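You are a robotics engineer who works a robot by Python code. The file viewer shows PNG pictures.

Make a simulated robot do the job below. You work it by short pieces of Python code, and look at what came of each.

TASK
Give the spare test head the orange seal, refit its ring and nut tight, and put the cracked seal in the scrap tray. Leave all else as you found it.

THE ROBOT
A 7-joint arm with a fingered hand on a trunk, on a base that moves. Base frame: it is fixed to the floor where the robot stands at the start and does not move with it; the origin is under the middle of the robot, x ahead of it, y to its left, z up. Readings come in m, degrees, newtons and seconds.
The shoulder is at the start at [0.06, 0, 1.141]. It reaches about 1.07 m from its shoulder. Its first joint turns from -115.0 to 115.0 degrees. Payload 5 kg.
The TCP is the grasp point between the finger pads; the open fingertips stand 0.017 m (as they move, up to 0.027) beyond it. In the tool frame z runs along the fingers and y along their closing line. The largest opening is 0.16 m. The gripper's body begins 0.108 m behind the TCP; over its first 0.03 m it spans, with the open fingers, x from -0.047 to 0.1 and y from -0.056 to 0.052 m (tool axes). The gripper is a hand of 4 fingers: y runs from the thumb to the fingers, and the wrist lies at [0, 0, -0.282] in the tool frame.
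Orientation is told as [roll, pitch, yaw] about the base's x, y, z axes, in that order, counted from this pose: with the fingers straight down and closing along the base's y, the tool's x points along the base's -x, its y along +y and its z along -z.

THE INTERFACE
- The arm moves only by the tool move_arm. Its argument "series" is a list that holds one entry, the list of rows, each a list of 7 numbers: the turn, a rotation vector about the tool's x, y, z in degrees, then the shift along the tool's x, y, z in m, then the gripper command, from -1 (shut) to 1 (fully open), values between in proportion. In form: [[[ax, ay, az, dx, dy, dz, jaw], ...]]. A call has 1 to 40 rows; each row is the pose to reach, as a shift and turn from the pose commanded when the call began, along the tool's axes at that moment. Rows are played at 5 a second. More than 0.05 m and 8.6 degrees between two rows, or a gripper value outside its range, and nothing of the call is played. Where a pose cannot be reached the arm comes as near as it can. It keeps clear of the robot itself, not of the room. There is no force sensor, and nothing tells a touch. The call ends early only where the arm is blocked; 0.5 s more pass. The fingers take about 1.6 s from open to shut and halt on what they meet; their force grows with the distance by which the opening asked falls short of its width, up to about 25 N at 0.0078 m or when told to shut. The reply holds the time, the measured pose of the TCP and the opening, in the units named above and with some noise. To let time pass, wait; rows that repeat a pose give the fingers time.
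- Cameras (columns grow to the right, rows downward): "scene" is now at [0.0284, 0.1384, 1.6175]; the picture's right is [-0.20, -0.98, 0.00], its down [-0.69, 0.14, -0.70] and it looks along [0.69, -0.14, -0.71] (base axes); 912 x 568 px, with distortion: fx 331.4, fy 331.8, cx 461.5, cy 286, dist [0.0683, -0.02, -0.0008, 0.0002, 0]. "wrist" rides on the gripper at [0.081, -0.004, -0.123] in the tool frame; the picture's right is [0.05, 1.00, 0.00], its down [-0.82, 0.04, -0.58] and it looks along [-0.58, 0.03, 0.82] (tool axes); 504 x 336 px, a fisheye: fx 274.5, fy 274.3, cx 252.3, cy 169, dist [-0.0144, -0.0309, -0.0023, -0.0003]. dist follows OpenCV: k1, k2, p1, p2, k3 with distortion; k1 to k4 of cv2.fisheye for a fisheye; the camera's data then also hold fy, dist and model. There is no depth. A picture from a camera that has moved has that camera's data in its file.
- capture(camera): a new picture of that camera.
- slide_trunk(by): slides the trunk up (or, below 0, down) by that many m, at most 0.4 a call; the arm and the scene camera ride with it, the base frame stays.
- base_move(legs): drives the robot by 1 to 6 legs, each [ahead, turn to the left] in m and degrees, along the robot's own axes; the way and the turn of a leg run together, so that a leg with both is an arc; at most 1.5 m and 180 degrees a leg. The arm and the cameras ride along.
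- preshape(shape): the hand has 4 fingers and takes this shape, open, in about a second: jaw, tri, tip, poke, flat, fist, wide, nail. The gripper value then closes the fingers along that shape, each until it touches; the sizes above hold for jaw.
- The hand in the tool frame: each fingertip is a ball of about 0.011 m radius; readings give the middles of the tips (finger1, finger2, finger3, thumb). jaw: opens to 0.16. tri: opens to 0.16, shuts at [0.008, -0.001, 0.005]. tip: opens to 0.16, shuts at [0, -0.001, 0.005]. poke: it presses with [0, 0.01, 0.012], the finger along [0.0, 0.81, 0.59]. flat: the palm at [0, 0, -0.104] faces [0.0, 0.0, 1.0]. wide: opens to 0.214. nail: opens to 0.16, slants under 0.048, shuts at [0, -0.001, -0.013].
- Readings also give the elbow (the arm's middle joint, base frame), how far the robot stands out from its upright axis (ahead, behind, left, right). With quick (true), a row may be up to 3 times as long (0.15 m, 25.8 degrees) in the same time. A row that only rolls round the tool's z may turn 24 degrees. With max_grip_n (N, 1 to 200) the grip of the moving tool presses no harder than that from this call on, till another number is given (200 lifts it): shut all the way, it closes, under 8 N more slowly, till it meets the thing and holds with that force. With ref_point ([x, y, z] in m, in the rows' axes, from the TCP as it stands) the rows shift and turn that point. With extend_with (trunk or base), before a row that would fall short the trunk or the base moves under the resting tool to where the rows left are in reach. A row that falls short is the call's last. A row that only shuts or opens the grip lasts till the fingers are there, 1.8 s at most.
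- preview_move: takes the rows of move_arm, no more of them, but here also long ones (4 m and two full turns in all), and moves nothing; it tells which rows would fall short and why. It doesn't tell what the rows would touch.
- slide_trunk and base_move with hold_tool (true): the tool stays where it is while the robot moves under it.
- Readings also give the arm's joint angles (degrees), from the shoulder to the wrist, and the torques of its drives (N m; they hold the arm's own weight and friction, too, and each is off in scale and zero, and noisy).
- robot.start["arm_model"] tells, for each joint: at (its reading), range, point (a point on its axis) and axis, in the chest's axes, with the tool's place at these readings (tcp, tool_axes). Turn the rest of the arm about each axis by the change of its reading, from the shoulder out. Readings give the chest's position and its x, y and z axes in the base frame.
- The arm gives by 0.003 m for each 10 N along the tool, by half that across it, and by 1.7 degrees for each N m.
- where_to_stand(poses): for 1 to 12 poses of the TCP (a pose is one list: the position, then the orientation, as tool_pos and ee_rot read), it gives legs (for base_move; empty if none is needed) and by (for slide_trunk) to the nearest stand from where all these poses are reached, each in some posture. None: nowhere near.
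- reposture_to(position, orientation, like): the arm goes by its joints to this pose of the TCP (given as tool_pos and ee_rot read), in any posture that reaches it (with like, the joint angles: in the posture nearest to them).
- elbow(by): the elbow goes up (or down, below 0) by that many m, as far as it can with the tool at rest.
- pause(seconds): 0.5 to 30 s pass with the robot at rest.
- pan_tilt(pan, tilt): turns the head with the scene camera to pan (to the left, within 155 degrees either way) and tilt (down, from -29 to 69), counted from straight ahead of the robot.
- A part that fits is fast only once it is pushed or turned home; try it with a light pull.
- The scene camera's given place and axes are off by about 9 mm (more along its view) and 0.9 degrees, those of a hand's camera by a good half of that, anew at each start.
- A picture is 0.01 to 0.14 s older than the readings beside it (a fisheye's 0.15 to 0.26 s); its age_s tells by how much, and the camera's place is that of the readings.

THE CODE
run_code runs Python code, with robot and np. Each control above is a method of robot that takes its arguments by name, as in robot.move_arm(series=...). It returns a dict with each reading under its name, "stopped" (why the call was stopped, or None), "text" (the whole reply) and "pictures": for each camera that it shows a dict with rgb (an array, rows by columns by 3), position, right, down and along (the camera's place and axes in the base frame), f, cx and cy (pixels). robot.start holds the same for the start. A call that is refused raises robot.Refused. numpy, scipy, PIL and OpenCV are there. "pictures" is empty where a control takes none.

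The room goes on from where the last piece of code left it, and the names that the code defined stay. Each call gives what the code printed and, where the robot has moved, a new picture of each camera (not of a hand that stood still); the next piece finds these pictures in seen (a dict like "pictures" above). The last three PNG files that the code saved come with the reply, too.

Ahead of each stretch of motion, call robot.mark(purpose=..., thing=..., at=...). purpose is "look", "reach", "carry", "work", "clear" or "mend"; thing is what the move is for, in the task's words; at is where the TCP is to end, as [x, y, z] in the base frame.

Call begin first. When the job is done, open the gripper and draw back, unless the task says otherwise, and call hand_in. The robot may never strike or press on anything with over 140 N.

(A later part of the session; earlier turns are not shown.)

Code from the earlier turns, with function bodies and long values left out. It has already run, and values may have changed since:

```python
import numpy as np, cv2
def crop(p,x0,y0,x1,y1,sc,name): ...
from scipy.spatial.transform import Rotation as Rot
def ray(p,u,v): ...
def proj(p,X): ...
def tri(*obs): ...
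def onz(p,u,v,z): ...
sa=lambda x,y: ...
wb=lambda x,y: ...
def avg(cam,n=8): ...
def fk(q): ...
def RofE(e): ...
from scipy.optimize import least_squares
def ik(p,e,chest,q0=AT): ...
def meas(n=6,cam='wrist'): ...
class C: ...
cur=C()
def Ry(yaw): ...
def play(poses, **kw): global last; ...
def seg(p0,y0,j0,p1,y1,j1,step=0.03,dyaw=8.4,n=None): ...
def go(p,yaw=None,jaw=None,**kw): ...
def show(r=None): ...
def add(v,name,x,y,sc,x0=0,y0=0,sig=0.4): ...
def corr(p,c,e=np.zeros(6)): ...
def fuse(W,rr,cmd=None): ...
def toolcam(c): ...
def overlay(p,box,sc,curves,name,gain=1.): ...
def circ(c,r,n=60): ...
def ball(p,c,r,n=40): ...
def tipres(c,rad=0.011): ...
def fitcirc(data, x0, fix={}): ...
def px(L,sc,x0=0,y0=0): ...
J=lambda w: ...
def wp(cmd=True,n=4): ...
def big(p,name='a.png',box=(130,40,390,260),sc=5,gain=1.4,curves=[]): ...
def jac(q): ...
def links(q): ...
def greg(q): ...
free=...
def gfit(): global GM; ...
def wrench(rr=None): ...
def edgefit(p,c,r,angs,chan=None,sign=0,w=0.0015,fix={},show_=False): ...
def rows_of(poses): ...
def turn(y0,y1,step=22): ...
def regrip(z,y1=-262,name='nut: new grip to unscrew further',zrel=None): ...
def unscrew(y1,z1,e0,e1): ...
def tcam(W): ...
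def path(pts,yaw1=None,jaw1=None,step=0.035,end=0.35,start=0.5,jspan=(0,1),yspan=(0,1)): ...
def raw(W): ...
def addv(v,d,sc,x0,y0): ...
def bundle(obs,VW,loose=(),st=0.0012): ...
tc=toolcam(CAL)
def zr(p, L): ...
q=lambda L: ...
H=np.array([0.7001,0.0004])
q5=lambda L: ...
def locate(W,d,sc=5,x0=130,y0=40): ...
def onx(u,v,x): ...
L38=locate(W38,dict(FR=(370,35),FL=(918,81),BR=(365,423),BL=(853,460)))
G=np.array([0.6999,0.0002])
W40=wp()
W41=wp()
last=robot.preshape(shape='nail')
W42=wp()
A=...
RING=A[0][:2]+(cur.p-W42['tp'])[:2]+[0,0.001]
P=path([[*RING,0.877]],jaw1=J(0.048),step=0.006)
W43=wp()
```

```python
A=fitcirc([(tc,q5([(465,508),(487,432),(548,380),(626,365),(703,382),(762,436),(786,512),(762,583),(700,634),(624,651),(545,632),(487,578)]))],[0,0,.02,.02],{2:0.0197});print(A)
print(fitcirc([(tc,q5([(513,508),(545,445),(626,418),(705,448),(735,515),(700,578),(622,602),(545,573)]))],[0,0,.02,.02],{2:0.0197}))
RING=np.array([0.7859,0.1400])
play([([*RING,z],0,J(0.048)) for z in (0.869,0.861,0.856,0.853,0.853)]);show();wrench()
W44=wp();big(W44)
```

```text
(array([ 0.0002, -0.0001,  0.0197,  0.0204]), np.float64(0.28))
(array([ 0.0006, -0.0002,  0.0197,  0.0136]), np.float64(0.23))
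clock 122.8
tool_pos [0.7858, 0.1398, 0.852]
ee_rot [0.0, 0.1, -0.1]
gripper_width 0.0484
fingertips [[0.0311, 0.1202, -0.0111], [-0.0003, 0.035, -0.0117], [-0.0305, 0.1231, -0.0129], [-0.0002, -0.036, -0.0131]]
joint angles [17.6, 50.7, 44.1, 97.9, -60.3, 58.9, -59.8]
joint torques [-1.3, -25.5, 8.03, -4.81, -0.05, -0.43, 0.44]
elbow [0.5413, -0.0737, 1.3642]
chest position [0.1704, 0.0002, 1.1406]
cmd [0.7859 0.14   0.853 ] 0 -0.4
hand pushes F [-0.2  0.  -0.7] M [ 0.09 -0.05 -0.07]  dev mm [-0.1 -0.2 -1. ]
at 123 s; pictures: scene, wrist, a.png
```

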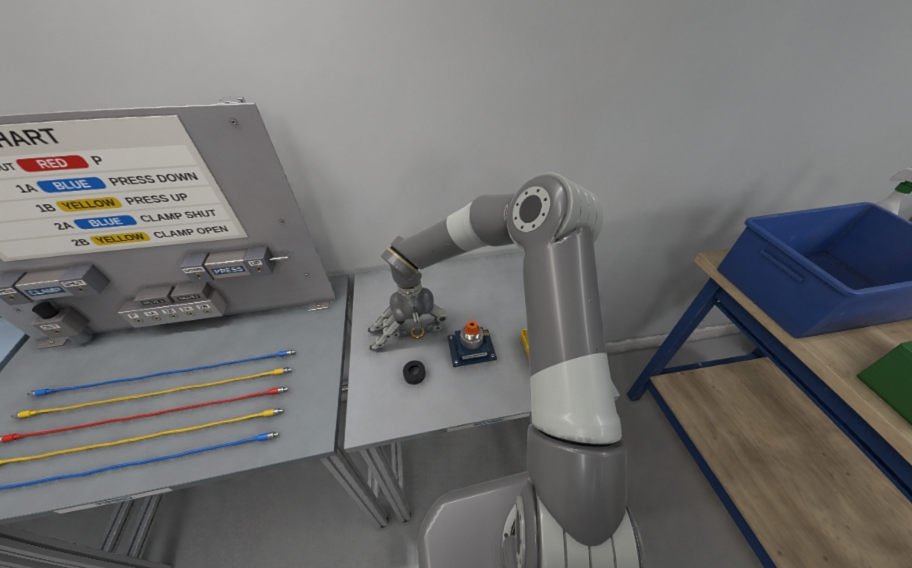

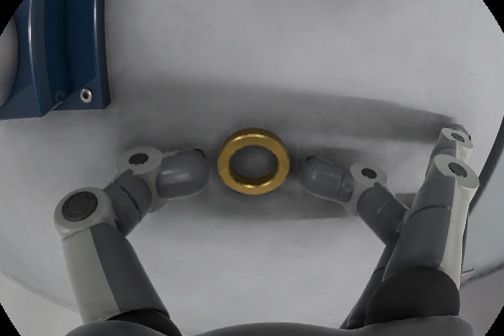

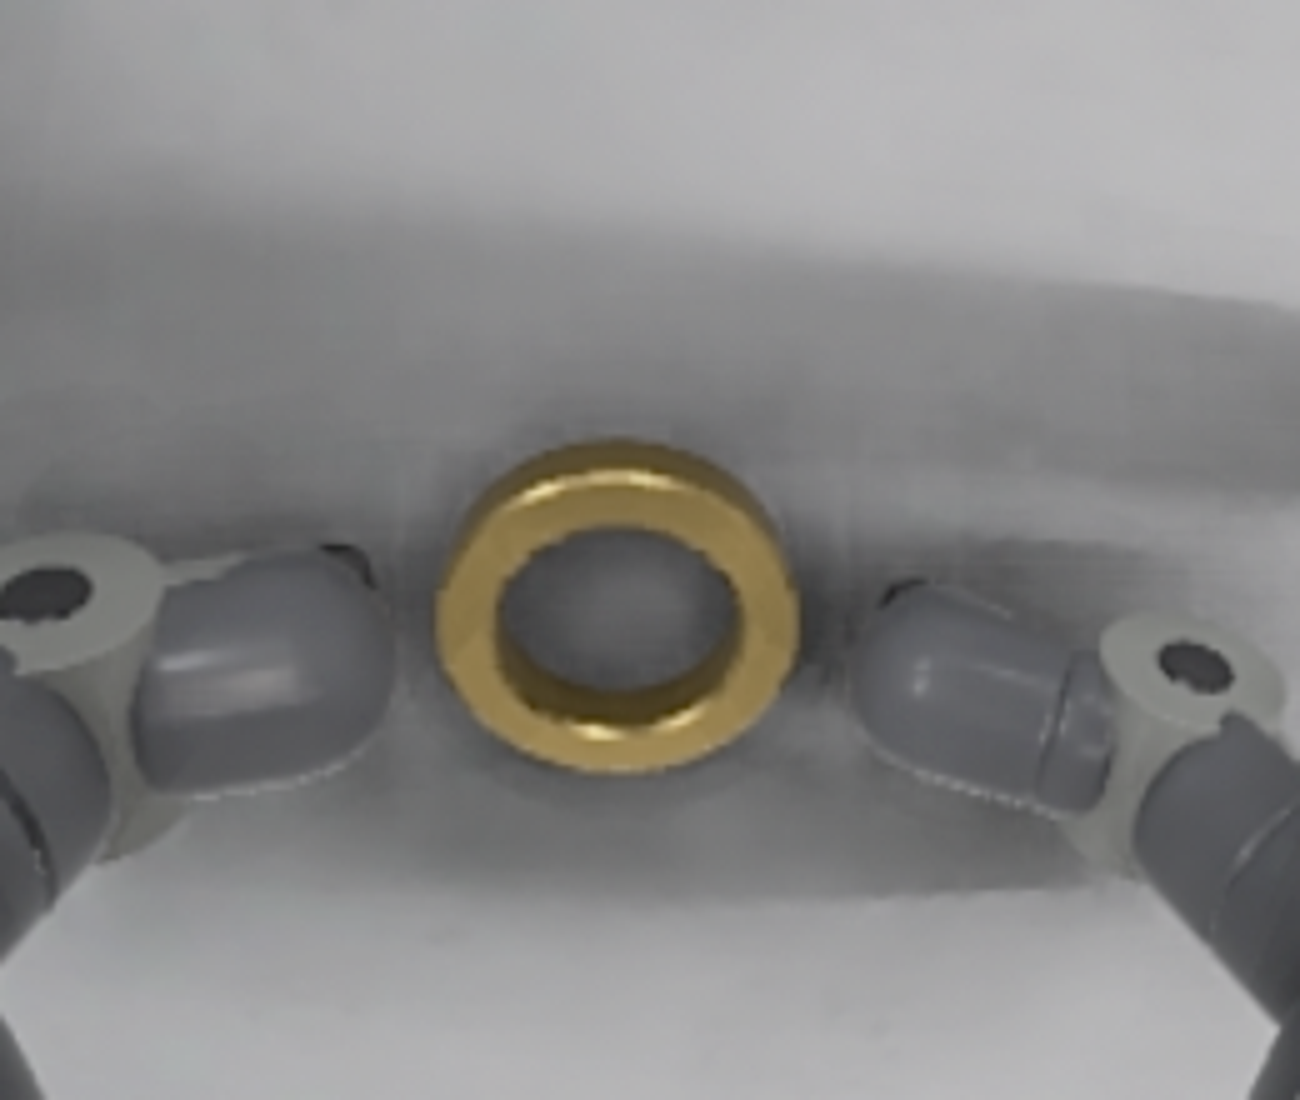

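```python
play([([*RING,z],0,J(0.048)) for z in (0.851,0.851)]);show();wrench()
W45=wp();big(W45,box=(180,120,330,210),sc=8)
```

```text
clock 123.7
tool_pos [0.786, 0.1396, 0.8511]
ee_rot [0.0, 0.1, -0.1]
gripper_width 0.0484
fingertips [[0.0296, 0.1196, -0.0101], [-0.0003, 0.035, -0.0117], [-0.0305, 0.1231, -0.0129], [-0.0002, -0.036, -0.0131]]
joint angles [17.6, 50.9, 44.0, 97.9, -60.3, 58.7, -59.7]
joint torques [-1.72, -25.26, 7.57, -5.09, -0.12, -0.46, 0.43]
elbow [0.541, -0.0709, 1.3615]
chest position [0.1705, 0.0002, 1.1406]
cmd [0.7859 0.14   0.851 ] 0 -0.4
hand pushes F [ 0.6  0.3 -1.6] M [-0.08  0.03 -0.06]  dev mm [ 0.1 -0.4  0.1]
at 124 s; pictures: scene, wrist, a.png
```

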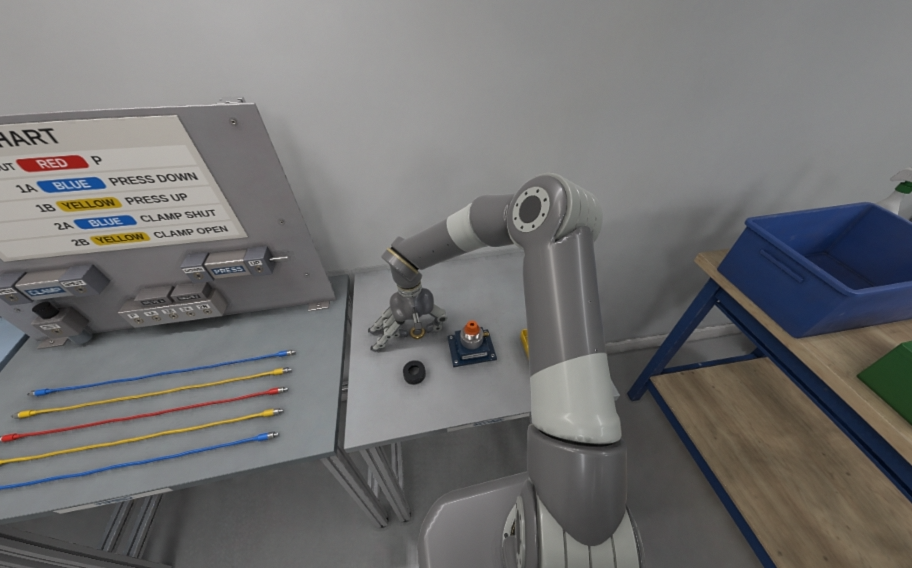

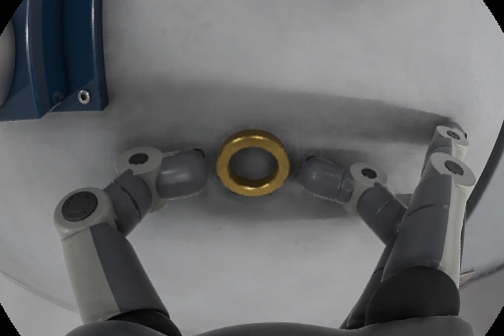

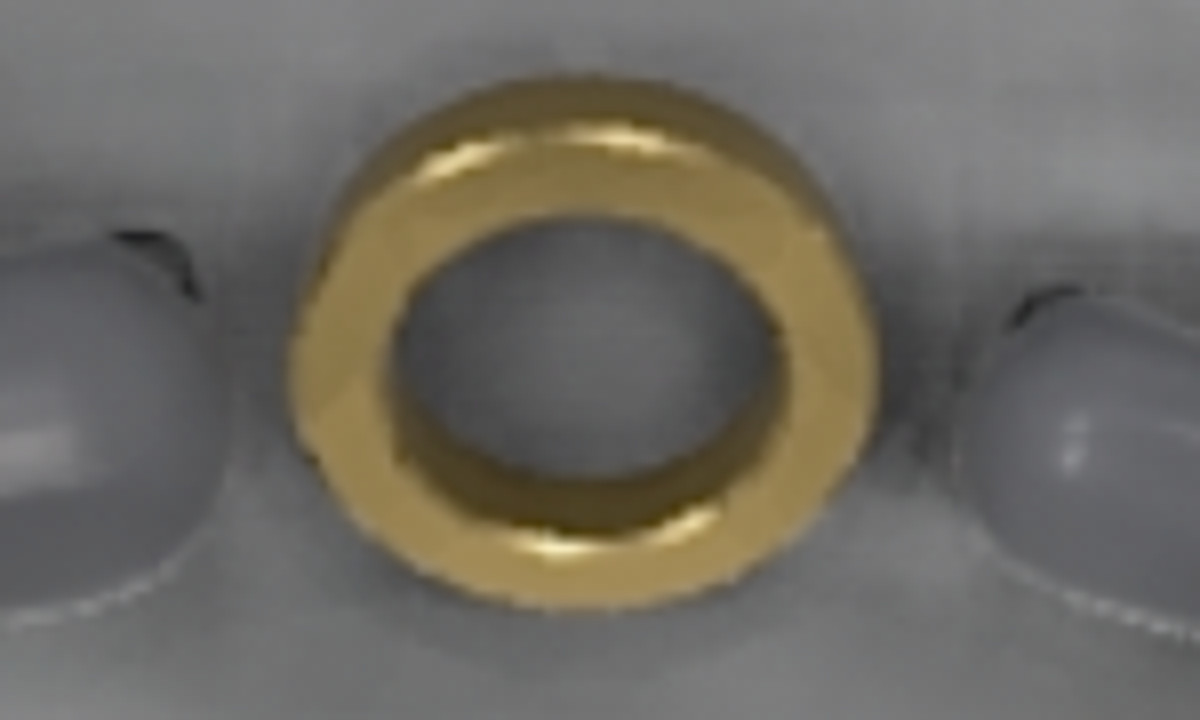

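```python
RING=np.array([0.7859,0.1398])
play([([*RING,z],0,J(0.048)) for z in (0.8492,0.8492)]);show();w=wrench()
if w[2]<-3:
    play([([*RING,0.8492],0,-1)]*2,max_grip_n=5);show();wrench()
W46=wp();big(W46,box=(180,120,330,210),sc=8)
```

```text
clock 124.6
tool_pos [0.7855, 0.1398, 0.8482]
ee_rot [0.0, 0.1, -0.2]
gripper_width 0.0484
fingertips [[0.0304, 0.1211, -0.0116], [-0.0001, 0.0338, -0.0124], [-0.0305, 0.1231, -0.0129], [-0.0002, -0.036, -0.0131]]
joint angles [17.4, 51.1, 43.9, 97.9, -60.4, 58.6, -59.6]
joint torques [-1.96, -25.82, 7.33, -4.92, -0.05, -0.49, 0.34]
elbow [0.5445, -0.071, 1.3632]
chest position [0.1704, 0.0002, 1.1406]
cmd [0.7859 0.1398 0.8492] 0 -0.4
hand pushes F [ 0.4  0.2 -1.1] M [0.01 0.01 0.02]  dev mm [-0.4  0.  -1. ]
at 125 s; pictures: scene, wrist, a.png
```

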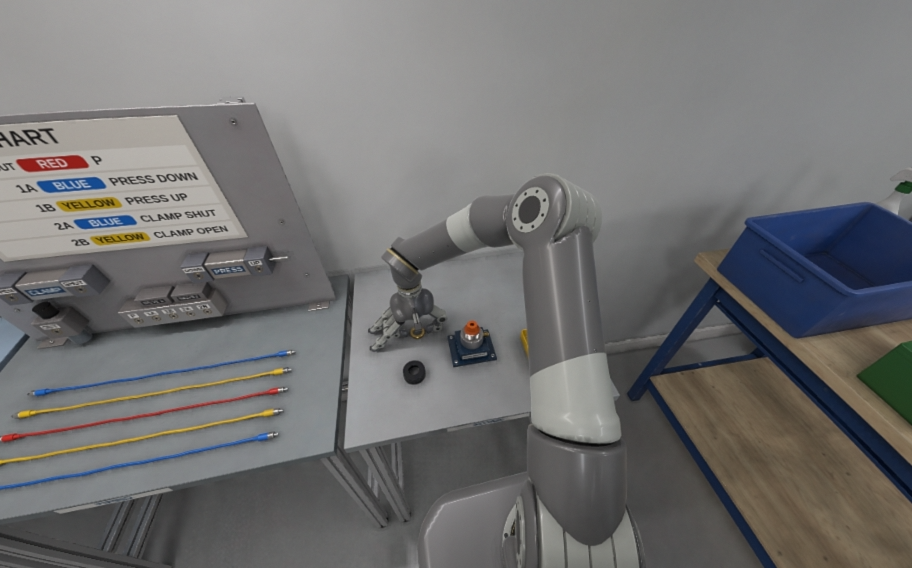

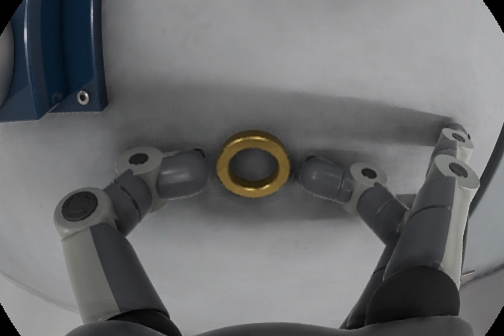

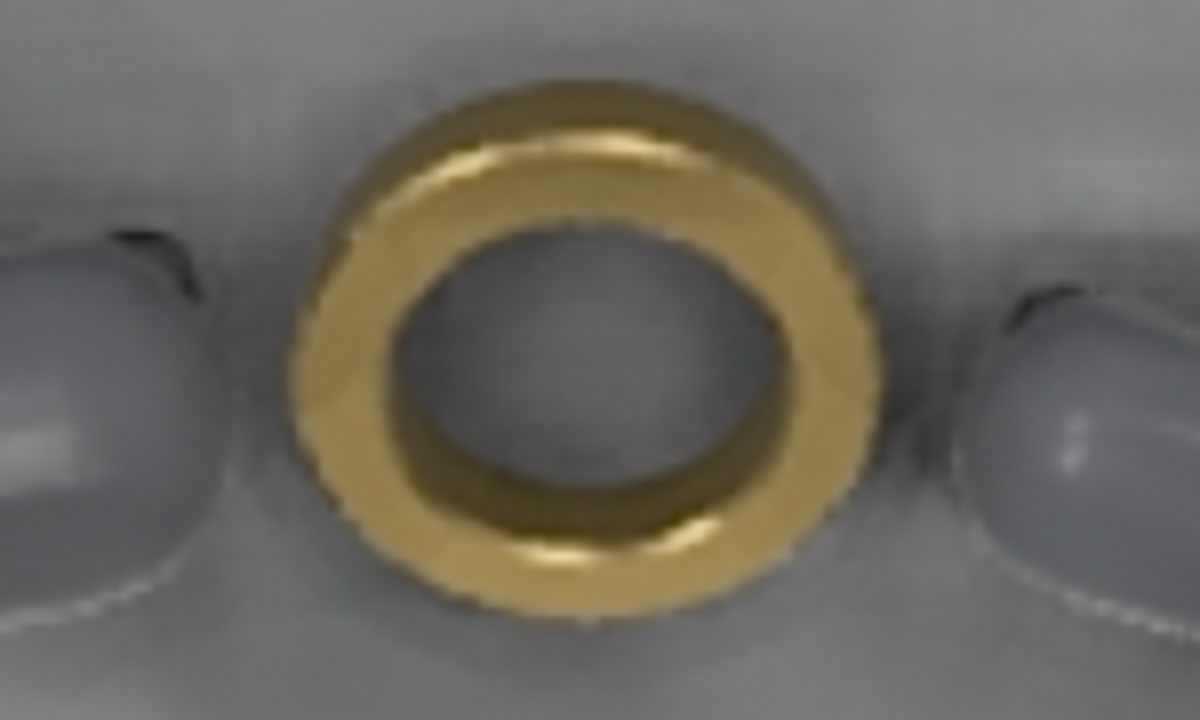

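```python
for zz in (0.847,0.845):
    play([([*RING,zz],0,J(0.048))]*2);show();w=wrench()
    if w[2]<-3: break
if w[2]<-3:
    play([([*RING,zz+0.0005],0,-1)]*2,max_grip_n=5);show();wrench()
W46=wp();big(W46,box=(180,120,330,210),sc=8)
```

```text
clock 125.5
tool_pos [0.7855, 0.14, 0.8479]
ee_rot [0.0, -0.1, 0.0]
gripper_width 0.0486
fingertips [[0.0306, 0.1243, -0.0145], [-0.0001, 0.0338, -0.0124], [-0.0305, 0.1231, -0.0129], [-0.0002, -0.036, -0.0131]]
joint angles [17.4, 51.2, 43.8, 97.8, -60.4, 58.5, -59.5]
joint torques [-1.98, -24.54, 6.69, -3.93, -0.12, -0.58, 0.42]
elbow [0.544, -0.0677, 1.3599]
chest position [0.1701, 0.0001, 1.1406]
cmd [0.7859 0.1398 0.847 ] 0 -0.4
hand pushes F [ 0.2  0.3 -4.4] M [-0.08 -0.16 -0.05]  dev mm [-0.4  0.2  0.9]
clock 126.4
tool_pos [0.7856, 0.1396, 0.8478]
ee_rot [-0.1, -0.1, 0.1]
gripper_width 0.0366
fingertips [[0.0306, 0.1243, -0.0145], [0.0001, 0.028, -0.0123], [-0.0305, 0.1231, -0.0129], [-0.0009, -0.0318, -0.0142]]
joint angles [17.4, 51.1, 43.8, 97.9, -60.5, 58.5, -59.5]
joint torques [-2.1, -24.49, 6.62, -4.9, -0.13, -0.52, 0.44]
elbow [0.544, -0.0677, 1.3599]
chest position [0.1702, 0.0001, 1.1406]
cmd [0.7859 0.1398 0.8475] 0 -1
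hand pushes F [ 1.2  0.6 -4. ] M [-0.07  0.12 -0.08]  dev mm [-0.3 -0.2  0.3]
at 126 s; pictures: scene, wrist, a.png
```

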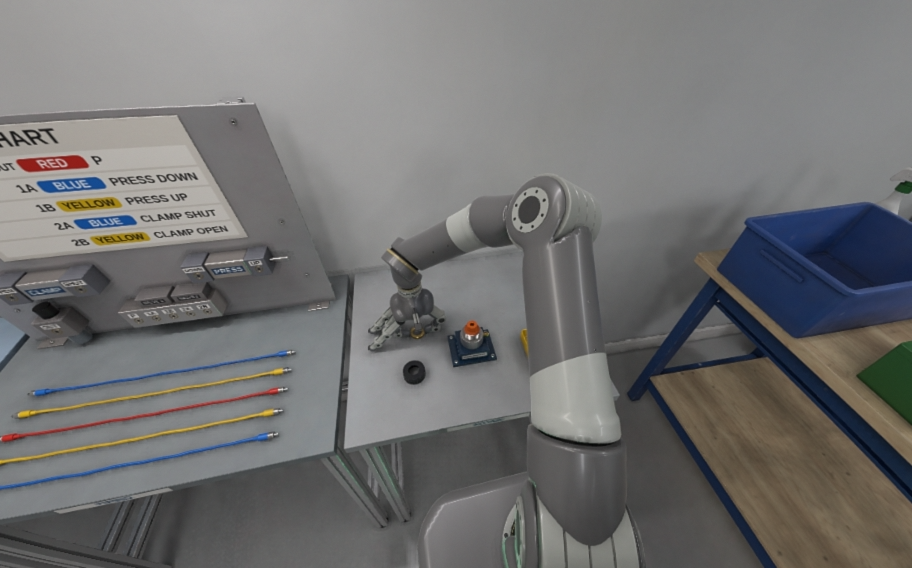

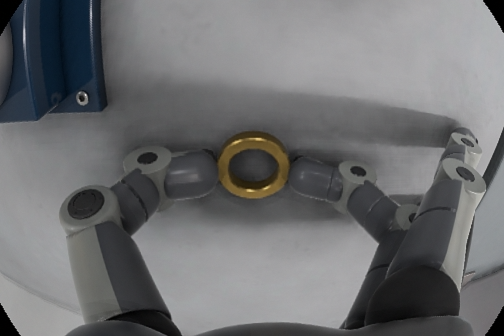

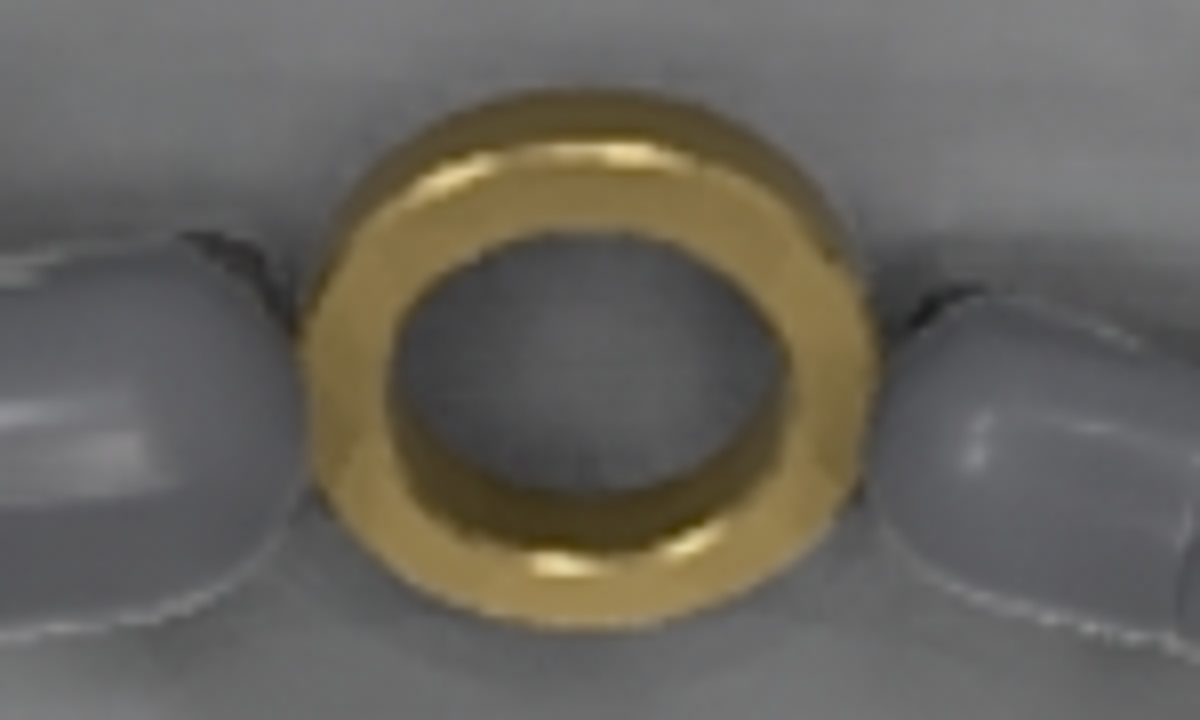

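```python
robot.mark(purpose='carry',thing='ring',at=[*H,0.94])
play([([*RING,z],0,-1) for z in (0.851,0.857,0.865,0.873,0.881,0.881)]);show();wrench()
W47=wp();big(W47,box=(180,120,330,210),sc=8)
```

```text
clock 127.8
tool_pos [0.7849, 0.1398, 0.8808]
ee_rot [-0.1, -0.1, 0.1]
gripper_width 0.0321
fingertips [[0.0298, 0.1041, 0.001], [0.0004, 0.0253, -0.012], [-0.03, 0.1009, 0.0006], [0.0, -0.0299, -0.0133]]
joint angles [19.2, 48.7, 46.5, 97.9, -59.9, 62.1, -61.7]
joint torques [-2.64, -25.5, 7.66, -5.8, 0.06, -0.42, 0.3]
elbow [0.5342, -0.0757, 1.3773]
chest position [0.1712, 0.0001, 1.142]
cmd [0.7859 0.1398 0.881 ] 0 -1
hand pushes F [ 0.7  0.9 -0. ] M [-0.03  0.17  0.06]  dev mm [-1.   0.  -0.2]
at 128 s; pictures: scene, wrist, a.png
```

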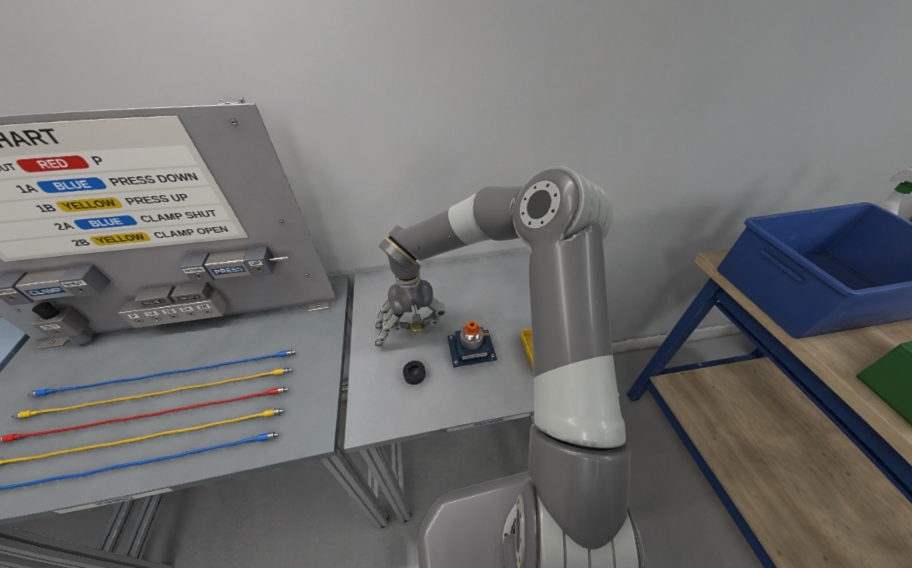

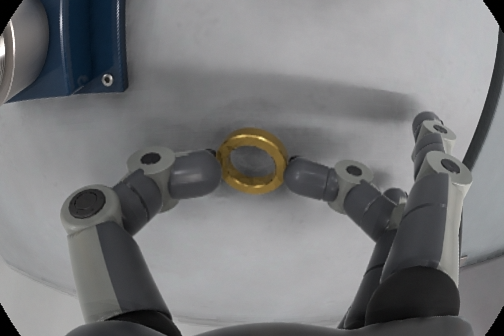

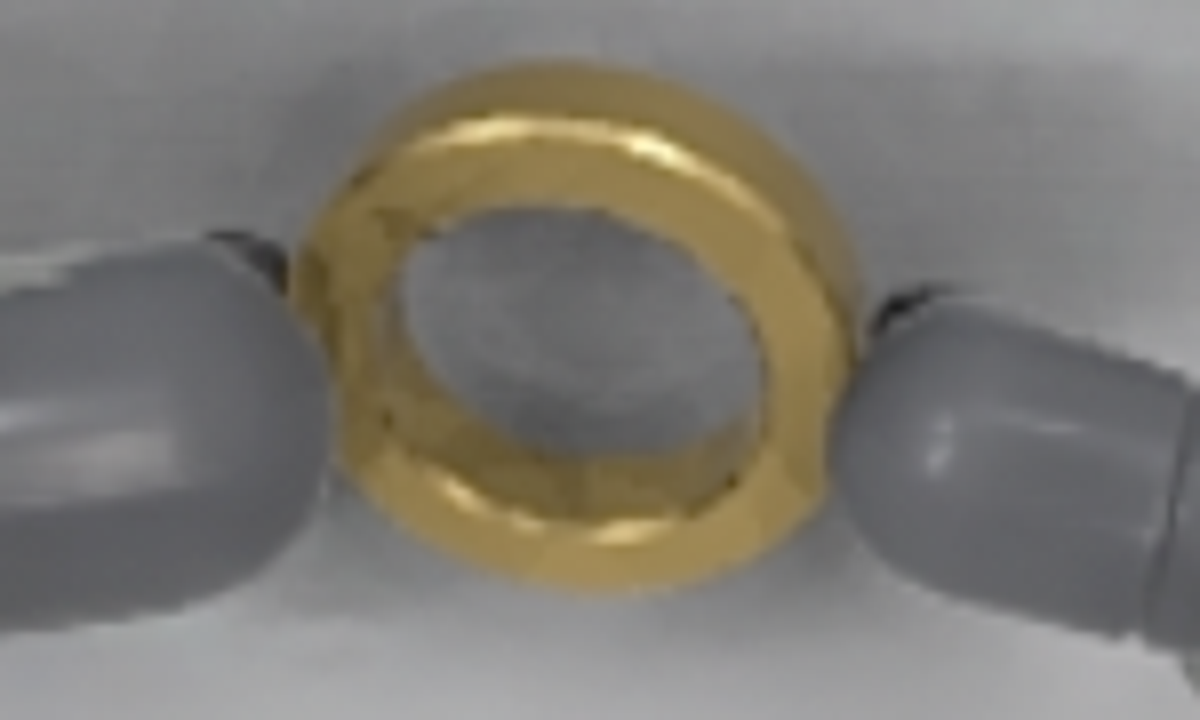

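```python
W48=wp(n=3);big(W48,box=(180,120,330,210),sc=8)
S5=avg('scene',4);crop(S5,385,300,450,350,16,'b.png')
```

```text
at 128 s; pictures: a.png, b.png
```

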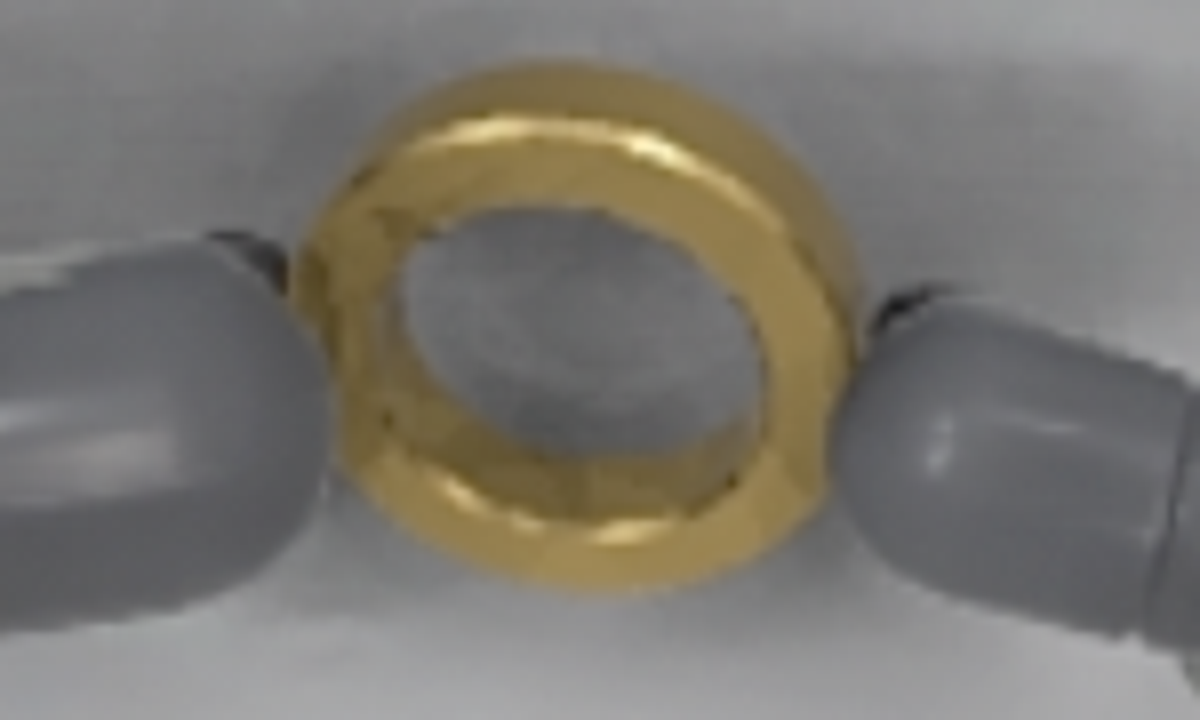

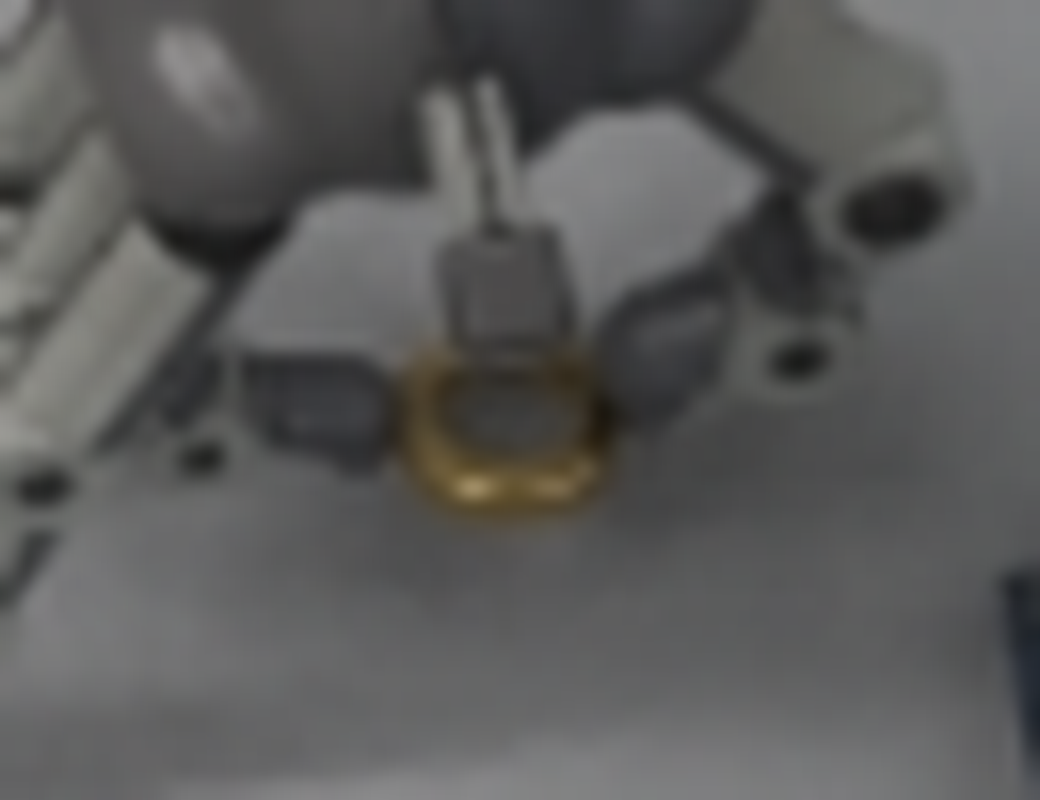

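```python
q8=lambda L:px(L,8,180,120)
def ringfit(cam,sets,x0,ro=0.0203,ri=0.0137,t=0.007,up=-1):
    def f(x):
        n=np.array([x[3],x[4],1.]);n/=np.linalg.norm(n);out=[]
        for L,r,dz in sets:
            c=x[:3]-up*n*dz*t
            for u,v in L:
                o,d=ray(cam,u,v);X=o+d*((c-o)@n)/(d@n);out.append(np.linalg.norm(X-c)-(ro if r else ri))
        return np.array(out)*1000
    r=least_squares(f,np.array(x0,float),x_scale=0.001);sd=np.sqrt(np.diag(np.linalg.inv(r.jac.T@r.jac)))*0.3
    print('top centre',r.x[:3].round(4),'normal tilt deg',np.degrees(np.arctan(r.x[3:])).round(1),'sd',sd[:3].round(4),np.degrees(sd[3:]).round(1),'rms',np.sqrt(np.mean(r.fun**2)).round(2));return r.x
s46=[(q8([(303,350),(350,245),(440,175),(585,140),(730,180),(830,260),(880,375),(840,510),(740,595),(590,632),(450,605),(345,520)]),1,0),
(q8([(387,385),(420,295),(500,243),(590,229),(690,250),(765,310),(790,390),(760,480),(680,537),(585,553),(490,535),(415,470)]),0,0),
(q8([(380,175),(470,112),(585,88),(700,112),(790,175)]),1,1),(q8([(420,410),(490,472),(585,495),(690,470),(760,410)]),0,1)]
x46=ringfit(tc,s46,[0,0,-0.009,0,0])
s48=[(q8([(290,285),(310,240),(350,195),(430,138),(540,118),(640,132),(730,183),(800,255),(845,340),(825,500),(770,552),(690,585),(600,598),(500,580),(410,535),(350,480)]),1,0),
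(q8([(410,245),(470,212),(550,205),(630,220),(710,265),(755,330),(765,400),(740,480),(690,515),(600,527),(500,500),(420,445)]),0,0),
(q8([(400,125),(470,78),(560,60),(650,72),(740,115),(815,190),(860,275)]),1,1),(q8([(405,300),(430,380),(490,430),(570,455),(660,455),(740,420)]),0,1)]
x48=ringfit(tc,s48,[0,0,-0.009,0,0])
def ringcurves(x,t=0.007):
    n=np.array([x[3],x[4],1.]);n/=np.linalg.norm(n);u=np.cross(n,[0,1,0]);u/=np.linalg.norm(u);v=np.cross(n,u);a=np.linspace(0,2*np.pi,60)
    return [(x[:3]+n*dz+r*(np.outer(np.cos(a),u)+np.outer(np.sin(a),v)),col) for r in(0.0203,0.0137) for dz,col in((0,'red'),(t,'blue'))]
big(tcam(W48),box=(180,120,330,210),sc=8,curves=ringcurves(x48))
```

```text
top centre [-0.0023 -0.001  -0.0058] normal tilt deg [-1.3  0.9] sd [0.0004 0.0001 0.0006] [0.6 0.7] rms 0.32
top centre [-0.0008 -0.0024 -0.0047] normal tilt deg [ 2.1 11.3] sd [0.0003 0.0001 0.0006] [0.5 0.5] rms 0.41
at 128 s; pictures: a.png
```

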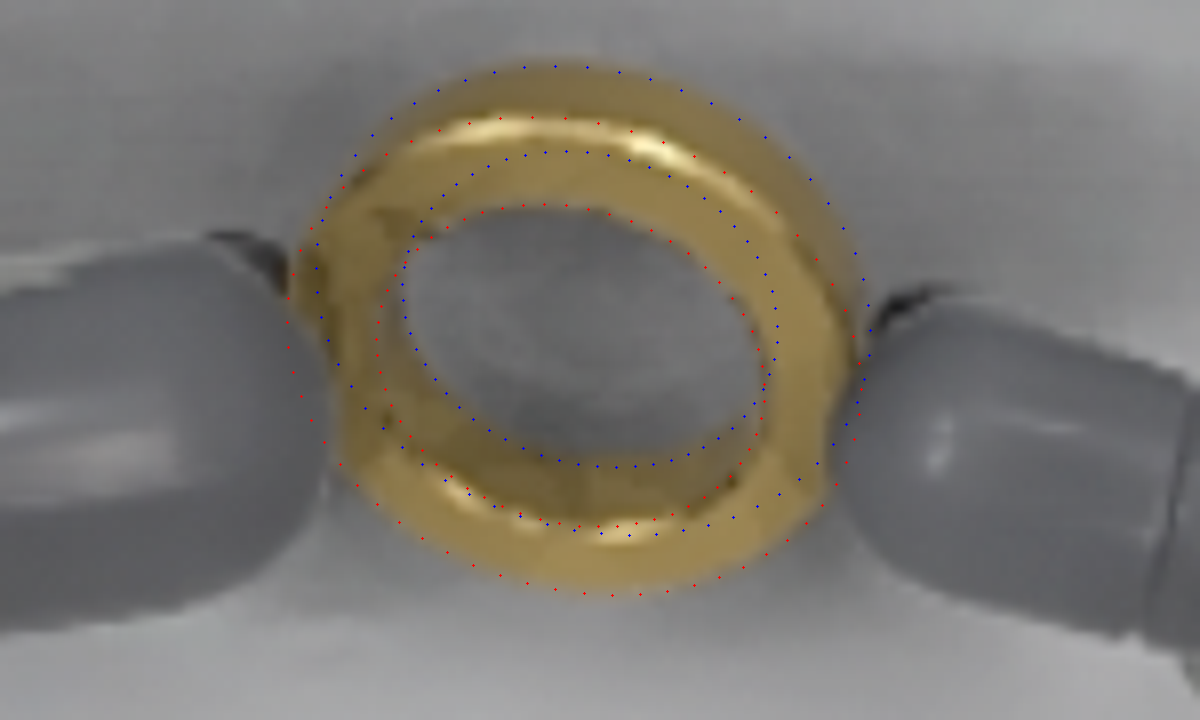

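```python
from scipy.spatial.transform import Slerp
cur.R=Ry(cur.yaw)
def playR(poses,**kw):
    global last
    rows=[[*map(float,np.degrees(Rot.from_matrix(cur.R.T@R).as_rotvec())),*map(float,cur.R.T@(np.array(p)-cur.p)),float(j)] for p,R,j in poses]
    last=robot.move_arm(series=[rows],**kw)
    cur.p=np.array(poses[-1][0],float);cur.R=poses[-1][1];cur.jaw=poses[-1][2]
    if last['stopped']: print('STOPPED',last['stopped'])
nt=np.array([np.tan(np.radians(3.0)),np.tan(np.radians(10.5)),1]);nt/=np.linalg.norm(nt)
nw=cur.R@nt;ax=np.cross(nw,[0,0,-1]);RT=Rot.from_rotvec(ax/np.linalg.norm(ax)*np.arcsin(np.linalg.norm(ax))).as_matrix()@cur.R
print(RT@nt)
rc=np.array([0.0005,-0.0024,-0.007])
SE=np.array([0.7003,0.0004])
def tcp_for(zt): return np.array([*SE,zt])-RT@rc
pe=tcp_for(0.972);print(pe)
robot.mark(purpose='carry',thing='ring',at=list(tcp_for(0.949)))
P=path([[0.783,0.135,0.93],[0.76,0.10,0.98],[0.715,0.025,0.992],[pe[0],pe[1],0.978],pe],step=0.025,start=0.4)
sl=Slerp([0,1],Rot.from_matrix([cur.R,RT]));n=len(P)
PR=[(p,sl(np.clip((k+1-2)/(n-4),0,1)).as_matrix(),-1) for k,(p,_,_) in enumerate(P)]
playR(PR+[PR[-1]]*2);show();wrench()
W49=wp();big(W49,'b.png');big(W49,box=(180,100,330,210),sc=8)
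```

```text
[-1.02932708e-17  2.84764268e-17 -1.00000000e+00]
[0.70117091 0.0014883  0.96471528]
clock 130.7
tool_pos [0.6998, 0.002, 0.9651]
ee_rot [-10.5, -2.8, 0.2]
gripper_width 0.0321
fingertips [[0.0298, 0.1041, 0.001], [-0.0001, 0.0257, -0.0116], [-0.03, 0.1009, 0.0006], [0.0, -0.0299, -0.0133]]
joint angles [36.0, 25.7, 50.1, 118.0, -56.2, 60.2, -68.0]
joint torques [-1.71, -18.46, 4.25, -7.19, -0.22, -0.46, 0.34]
elbow [0.4047, -0.0892, 1.4772]
chest position [0.1702, -0.0001, 1.1403]
cmd [0.7012 0.0015 0.9647] 0 -1
hand pushes F [-1.6  9.1 -3.5] M [ 5.86  2.17 -0.24]  dev mm [-1.4  0.5  0.4]
at 131 s; pictures: scene, wrist, b.png, a.png
```

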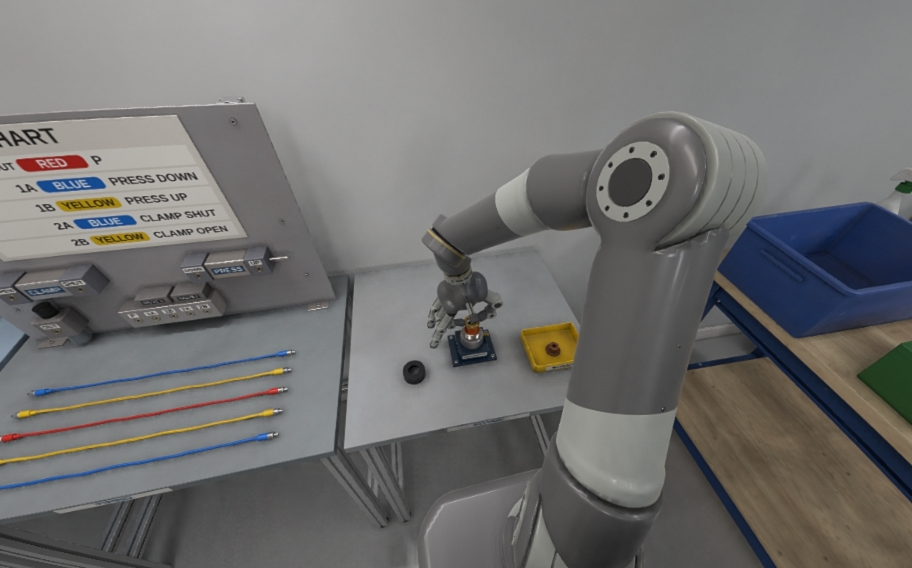

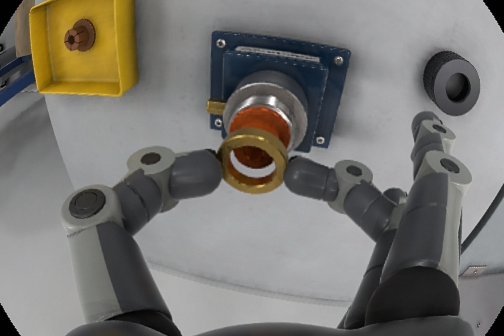

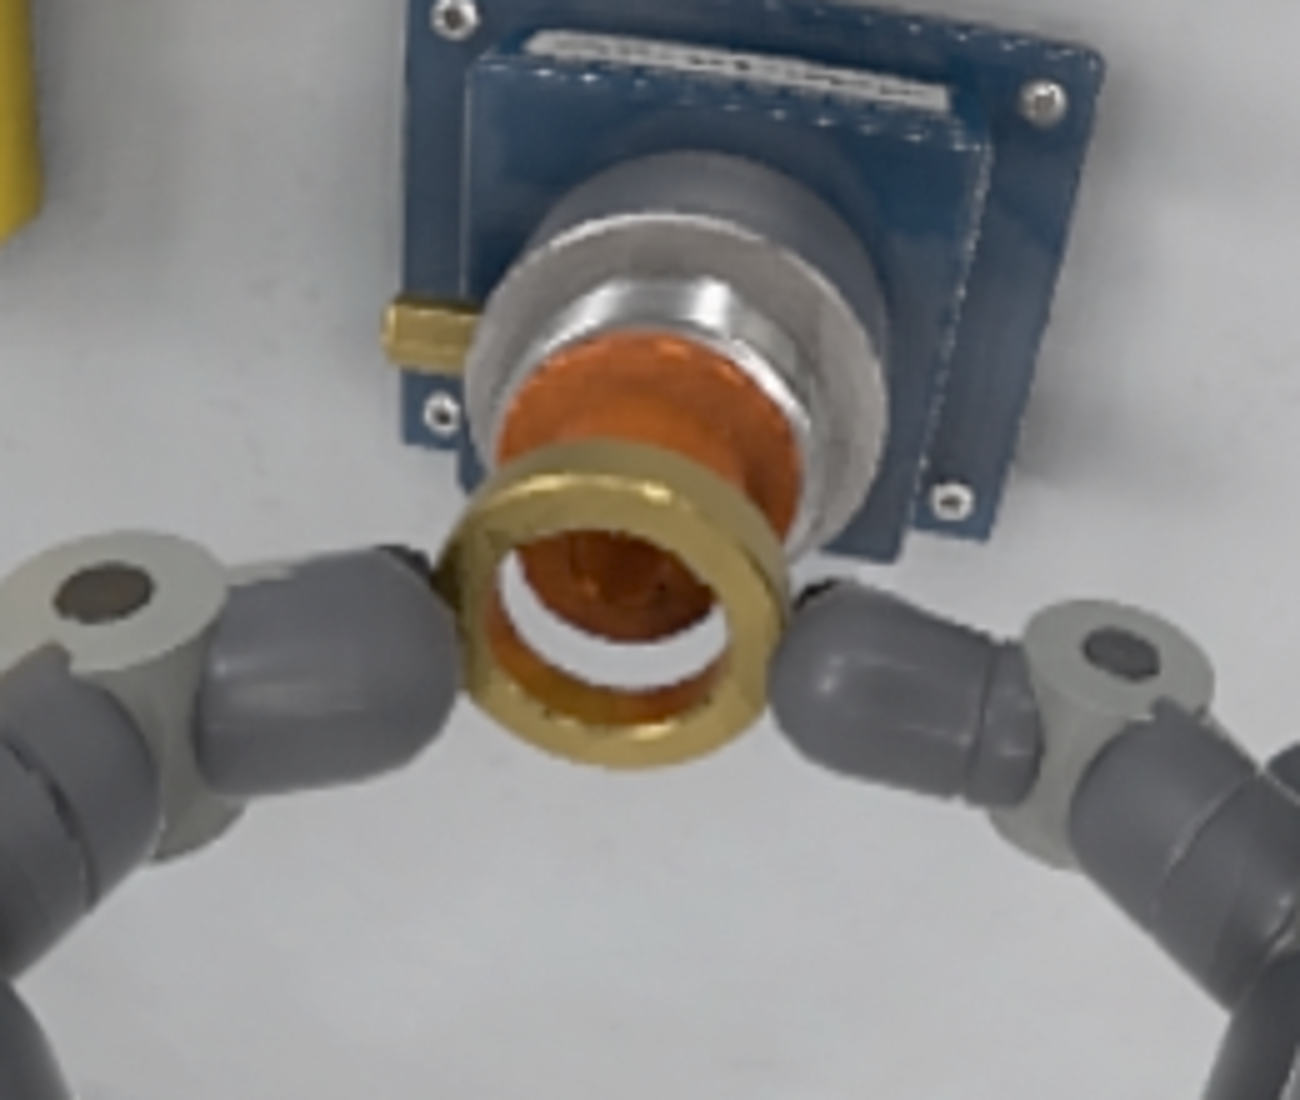

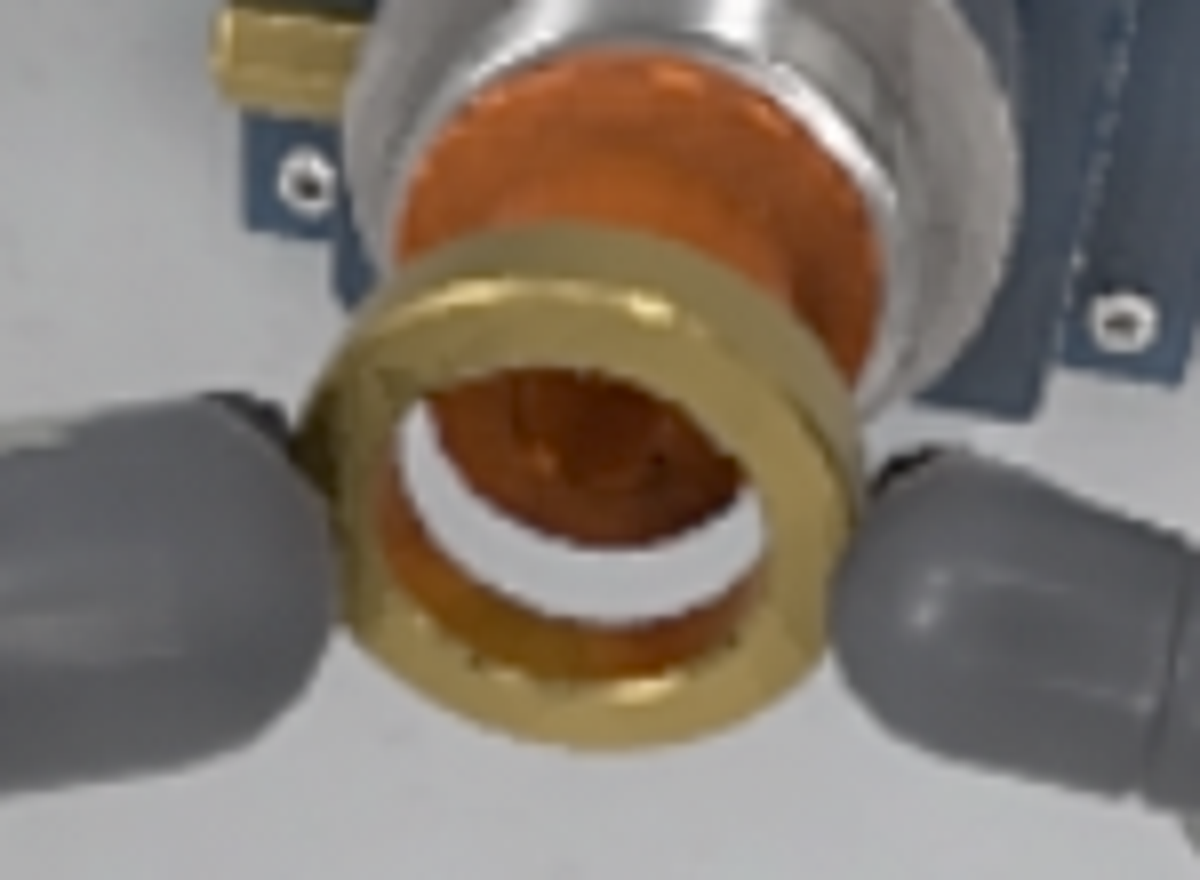

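```python
free.append((last['joint angles'],last['joint torques']));gfit();wrench()
L49=locate(W49,dict(FR=(454,17),FL=(1042,102),BR=(441,413),BL=(951,500)))
q8b=lambda L:px(L,8,180,100)
st=q8b([(428,405),(450,465),(510,520),(570,543),(630,548),(690,532),(745,492)])
print('seal top',fitcirc([(L49,st)],[.7,0,.956,.013],{2:0.956,3:0.013}),fitcirc([(L49,st)],[.7,0,.956,.013],{2:0.956}))
print('flange',fitcirc([(L49,q8b([(398,245),(420,160),(490,95),(620,58),(740,85),(835,165),(882,280),(868,365)]))],[.7,0,.9395,.02],{2:0.9395}))
bi=q8b([(400,440),(420,510),(480,580),(560,618),(640,624),(710,600),(760,545)])
for z in (0.963,0.965,0.967): print('ring bottom inner',fitcirc([(L49,bi)],[.7,0,z,.0137],{2:z}))
s49=[([(u,v) for u,v in s[0]],s[1],s[2]) for s in s48]
ringfit(L49,s49,[.7,0,.972,0,0],up=1)
ringfit(L49,s49,[.7,0,.972,0,0],ro=0.02,ri=0.0135,t=0.008,up=1)
```

```text
[ 3.81  0.91  2.14 -1.76  0.14 -0.14  2.04  0.03 -0.45  0.36] [0.42 0.31 0.27 0.31 0.18 0.13 0.04]
hand pushes F [-0.3  0.4  2. ] M [0.56 0.15 0.01]  dev mm [-1.4  0.5  0.4]
tool by vision [0.6999 0.0027 0.9656] dev from cmd [-1.3  1.2  0.9] rot [ 0.   -0.01  0.18] res [-0.  -1.1 -0.4  0.4  0.5  0.9 -0.1 -0.2]
seal top (array([6.999e-01, 4.000e-04, 9.560e-01, 1.300e-02]), np.float64(0.09)) (array([7.00e-01, 4.00e-04, 9.56e-01, 1.29e-02]), np.float64(0.08))
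flange (array([6.986e-01, 7.000e-04, 9.395e-01, 1.970e-02]), np.float64(0.12))
ring bottom inner (array([0.701 , 0.0012, 0.963 , 0.0137]), np.float64(0.15))
ring bottom inner (array([0.6995, 0.0015, 0.965 , 0.0135]), np.float64(0.15))
ring bottom inner (array([0.698 , 0.0018, 0.967 , 0.0132]), np.float64(0.15))
top centre [0.7005 0.0012 0.9707] normal tilt deg [-0.7 -0.9] sd [0.0004 0.0001 0.0005] [0.5 0.5] rms 0.41
top centre [0.7003 0.0013 0.9711] normal tilt deg [-2.2 -0.5] sd [0.0004 0.0001 0.0005] [0.5 0.5] rms 0.37
at 131 s; pictures: none, as the robot has not moved
```

```python
p1=cur.p+[0.0005,-0.0009,0]
playR([(p1+[0,0,-d],RT,-1) for d in (0.003,0.0065,0.0065,0.0065)]);show();wrench()
W50=wp();big(W50,box=(180,100,330,210),sc=8)
```

```text
clock 131.6
tool_pos [0.7013, 0.001, 0.9579]
ee_rot [-10.5, -2.8, 0.4]
gripper_width 0.0315
fingertips [[0.0298, 0.1041, 0.001], [-0.0001, 0.0257, -0.0116], [-0.03, 0.1009, 0.0006], [0.0, -0.0299, -0.0133]]
joint angles [35.5, 26.4, 49.5, 118.1, -56.8, 59.6, -67.2]
joint torques [-2.09, -17.92, 4.29, -6.36, -0.22, -0.42, 0.39]
elbow [0.4088, -0.09, 1.4766]
chest position [0.1701, -0.0, 1.1403]
cmd [7.017e-01 6.000e-04 9.582e-01] 0 -1
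hand pushes F [-0.3  1.  -0.3] M [ 0.32  0.09 -0.04]  dev mm [-0.4  0.4 -0.3]
at 132 s; pictures: scene, wrist, a.png
```

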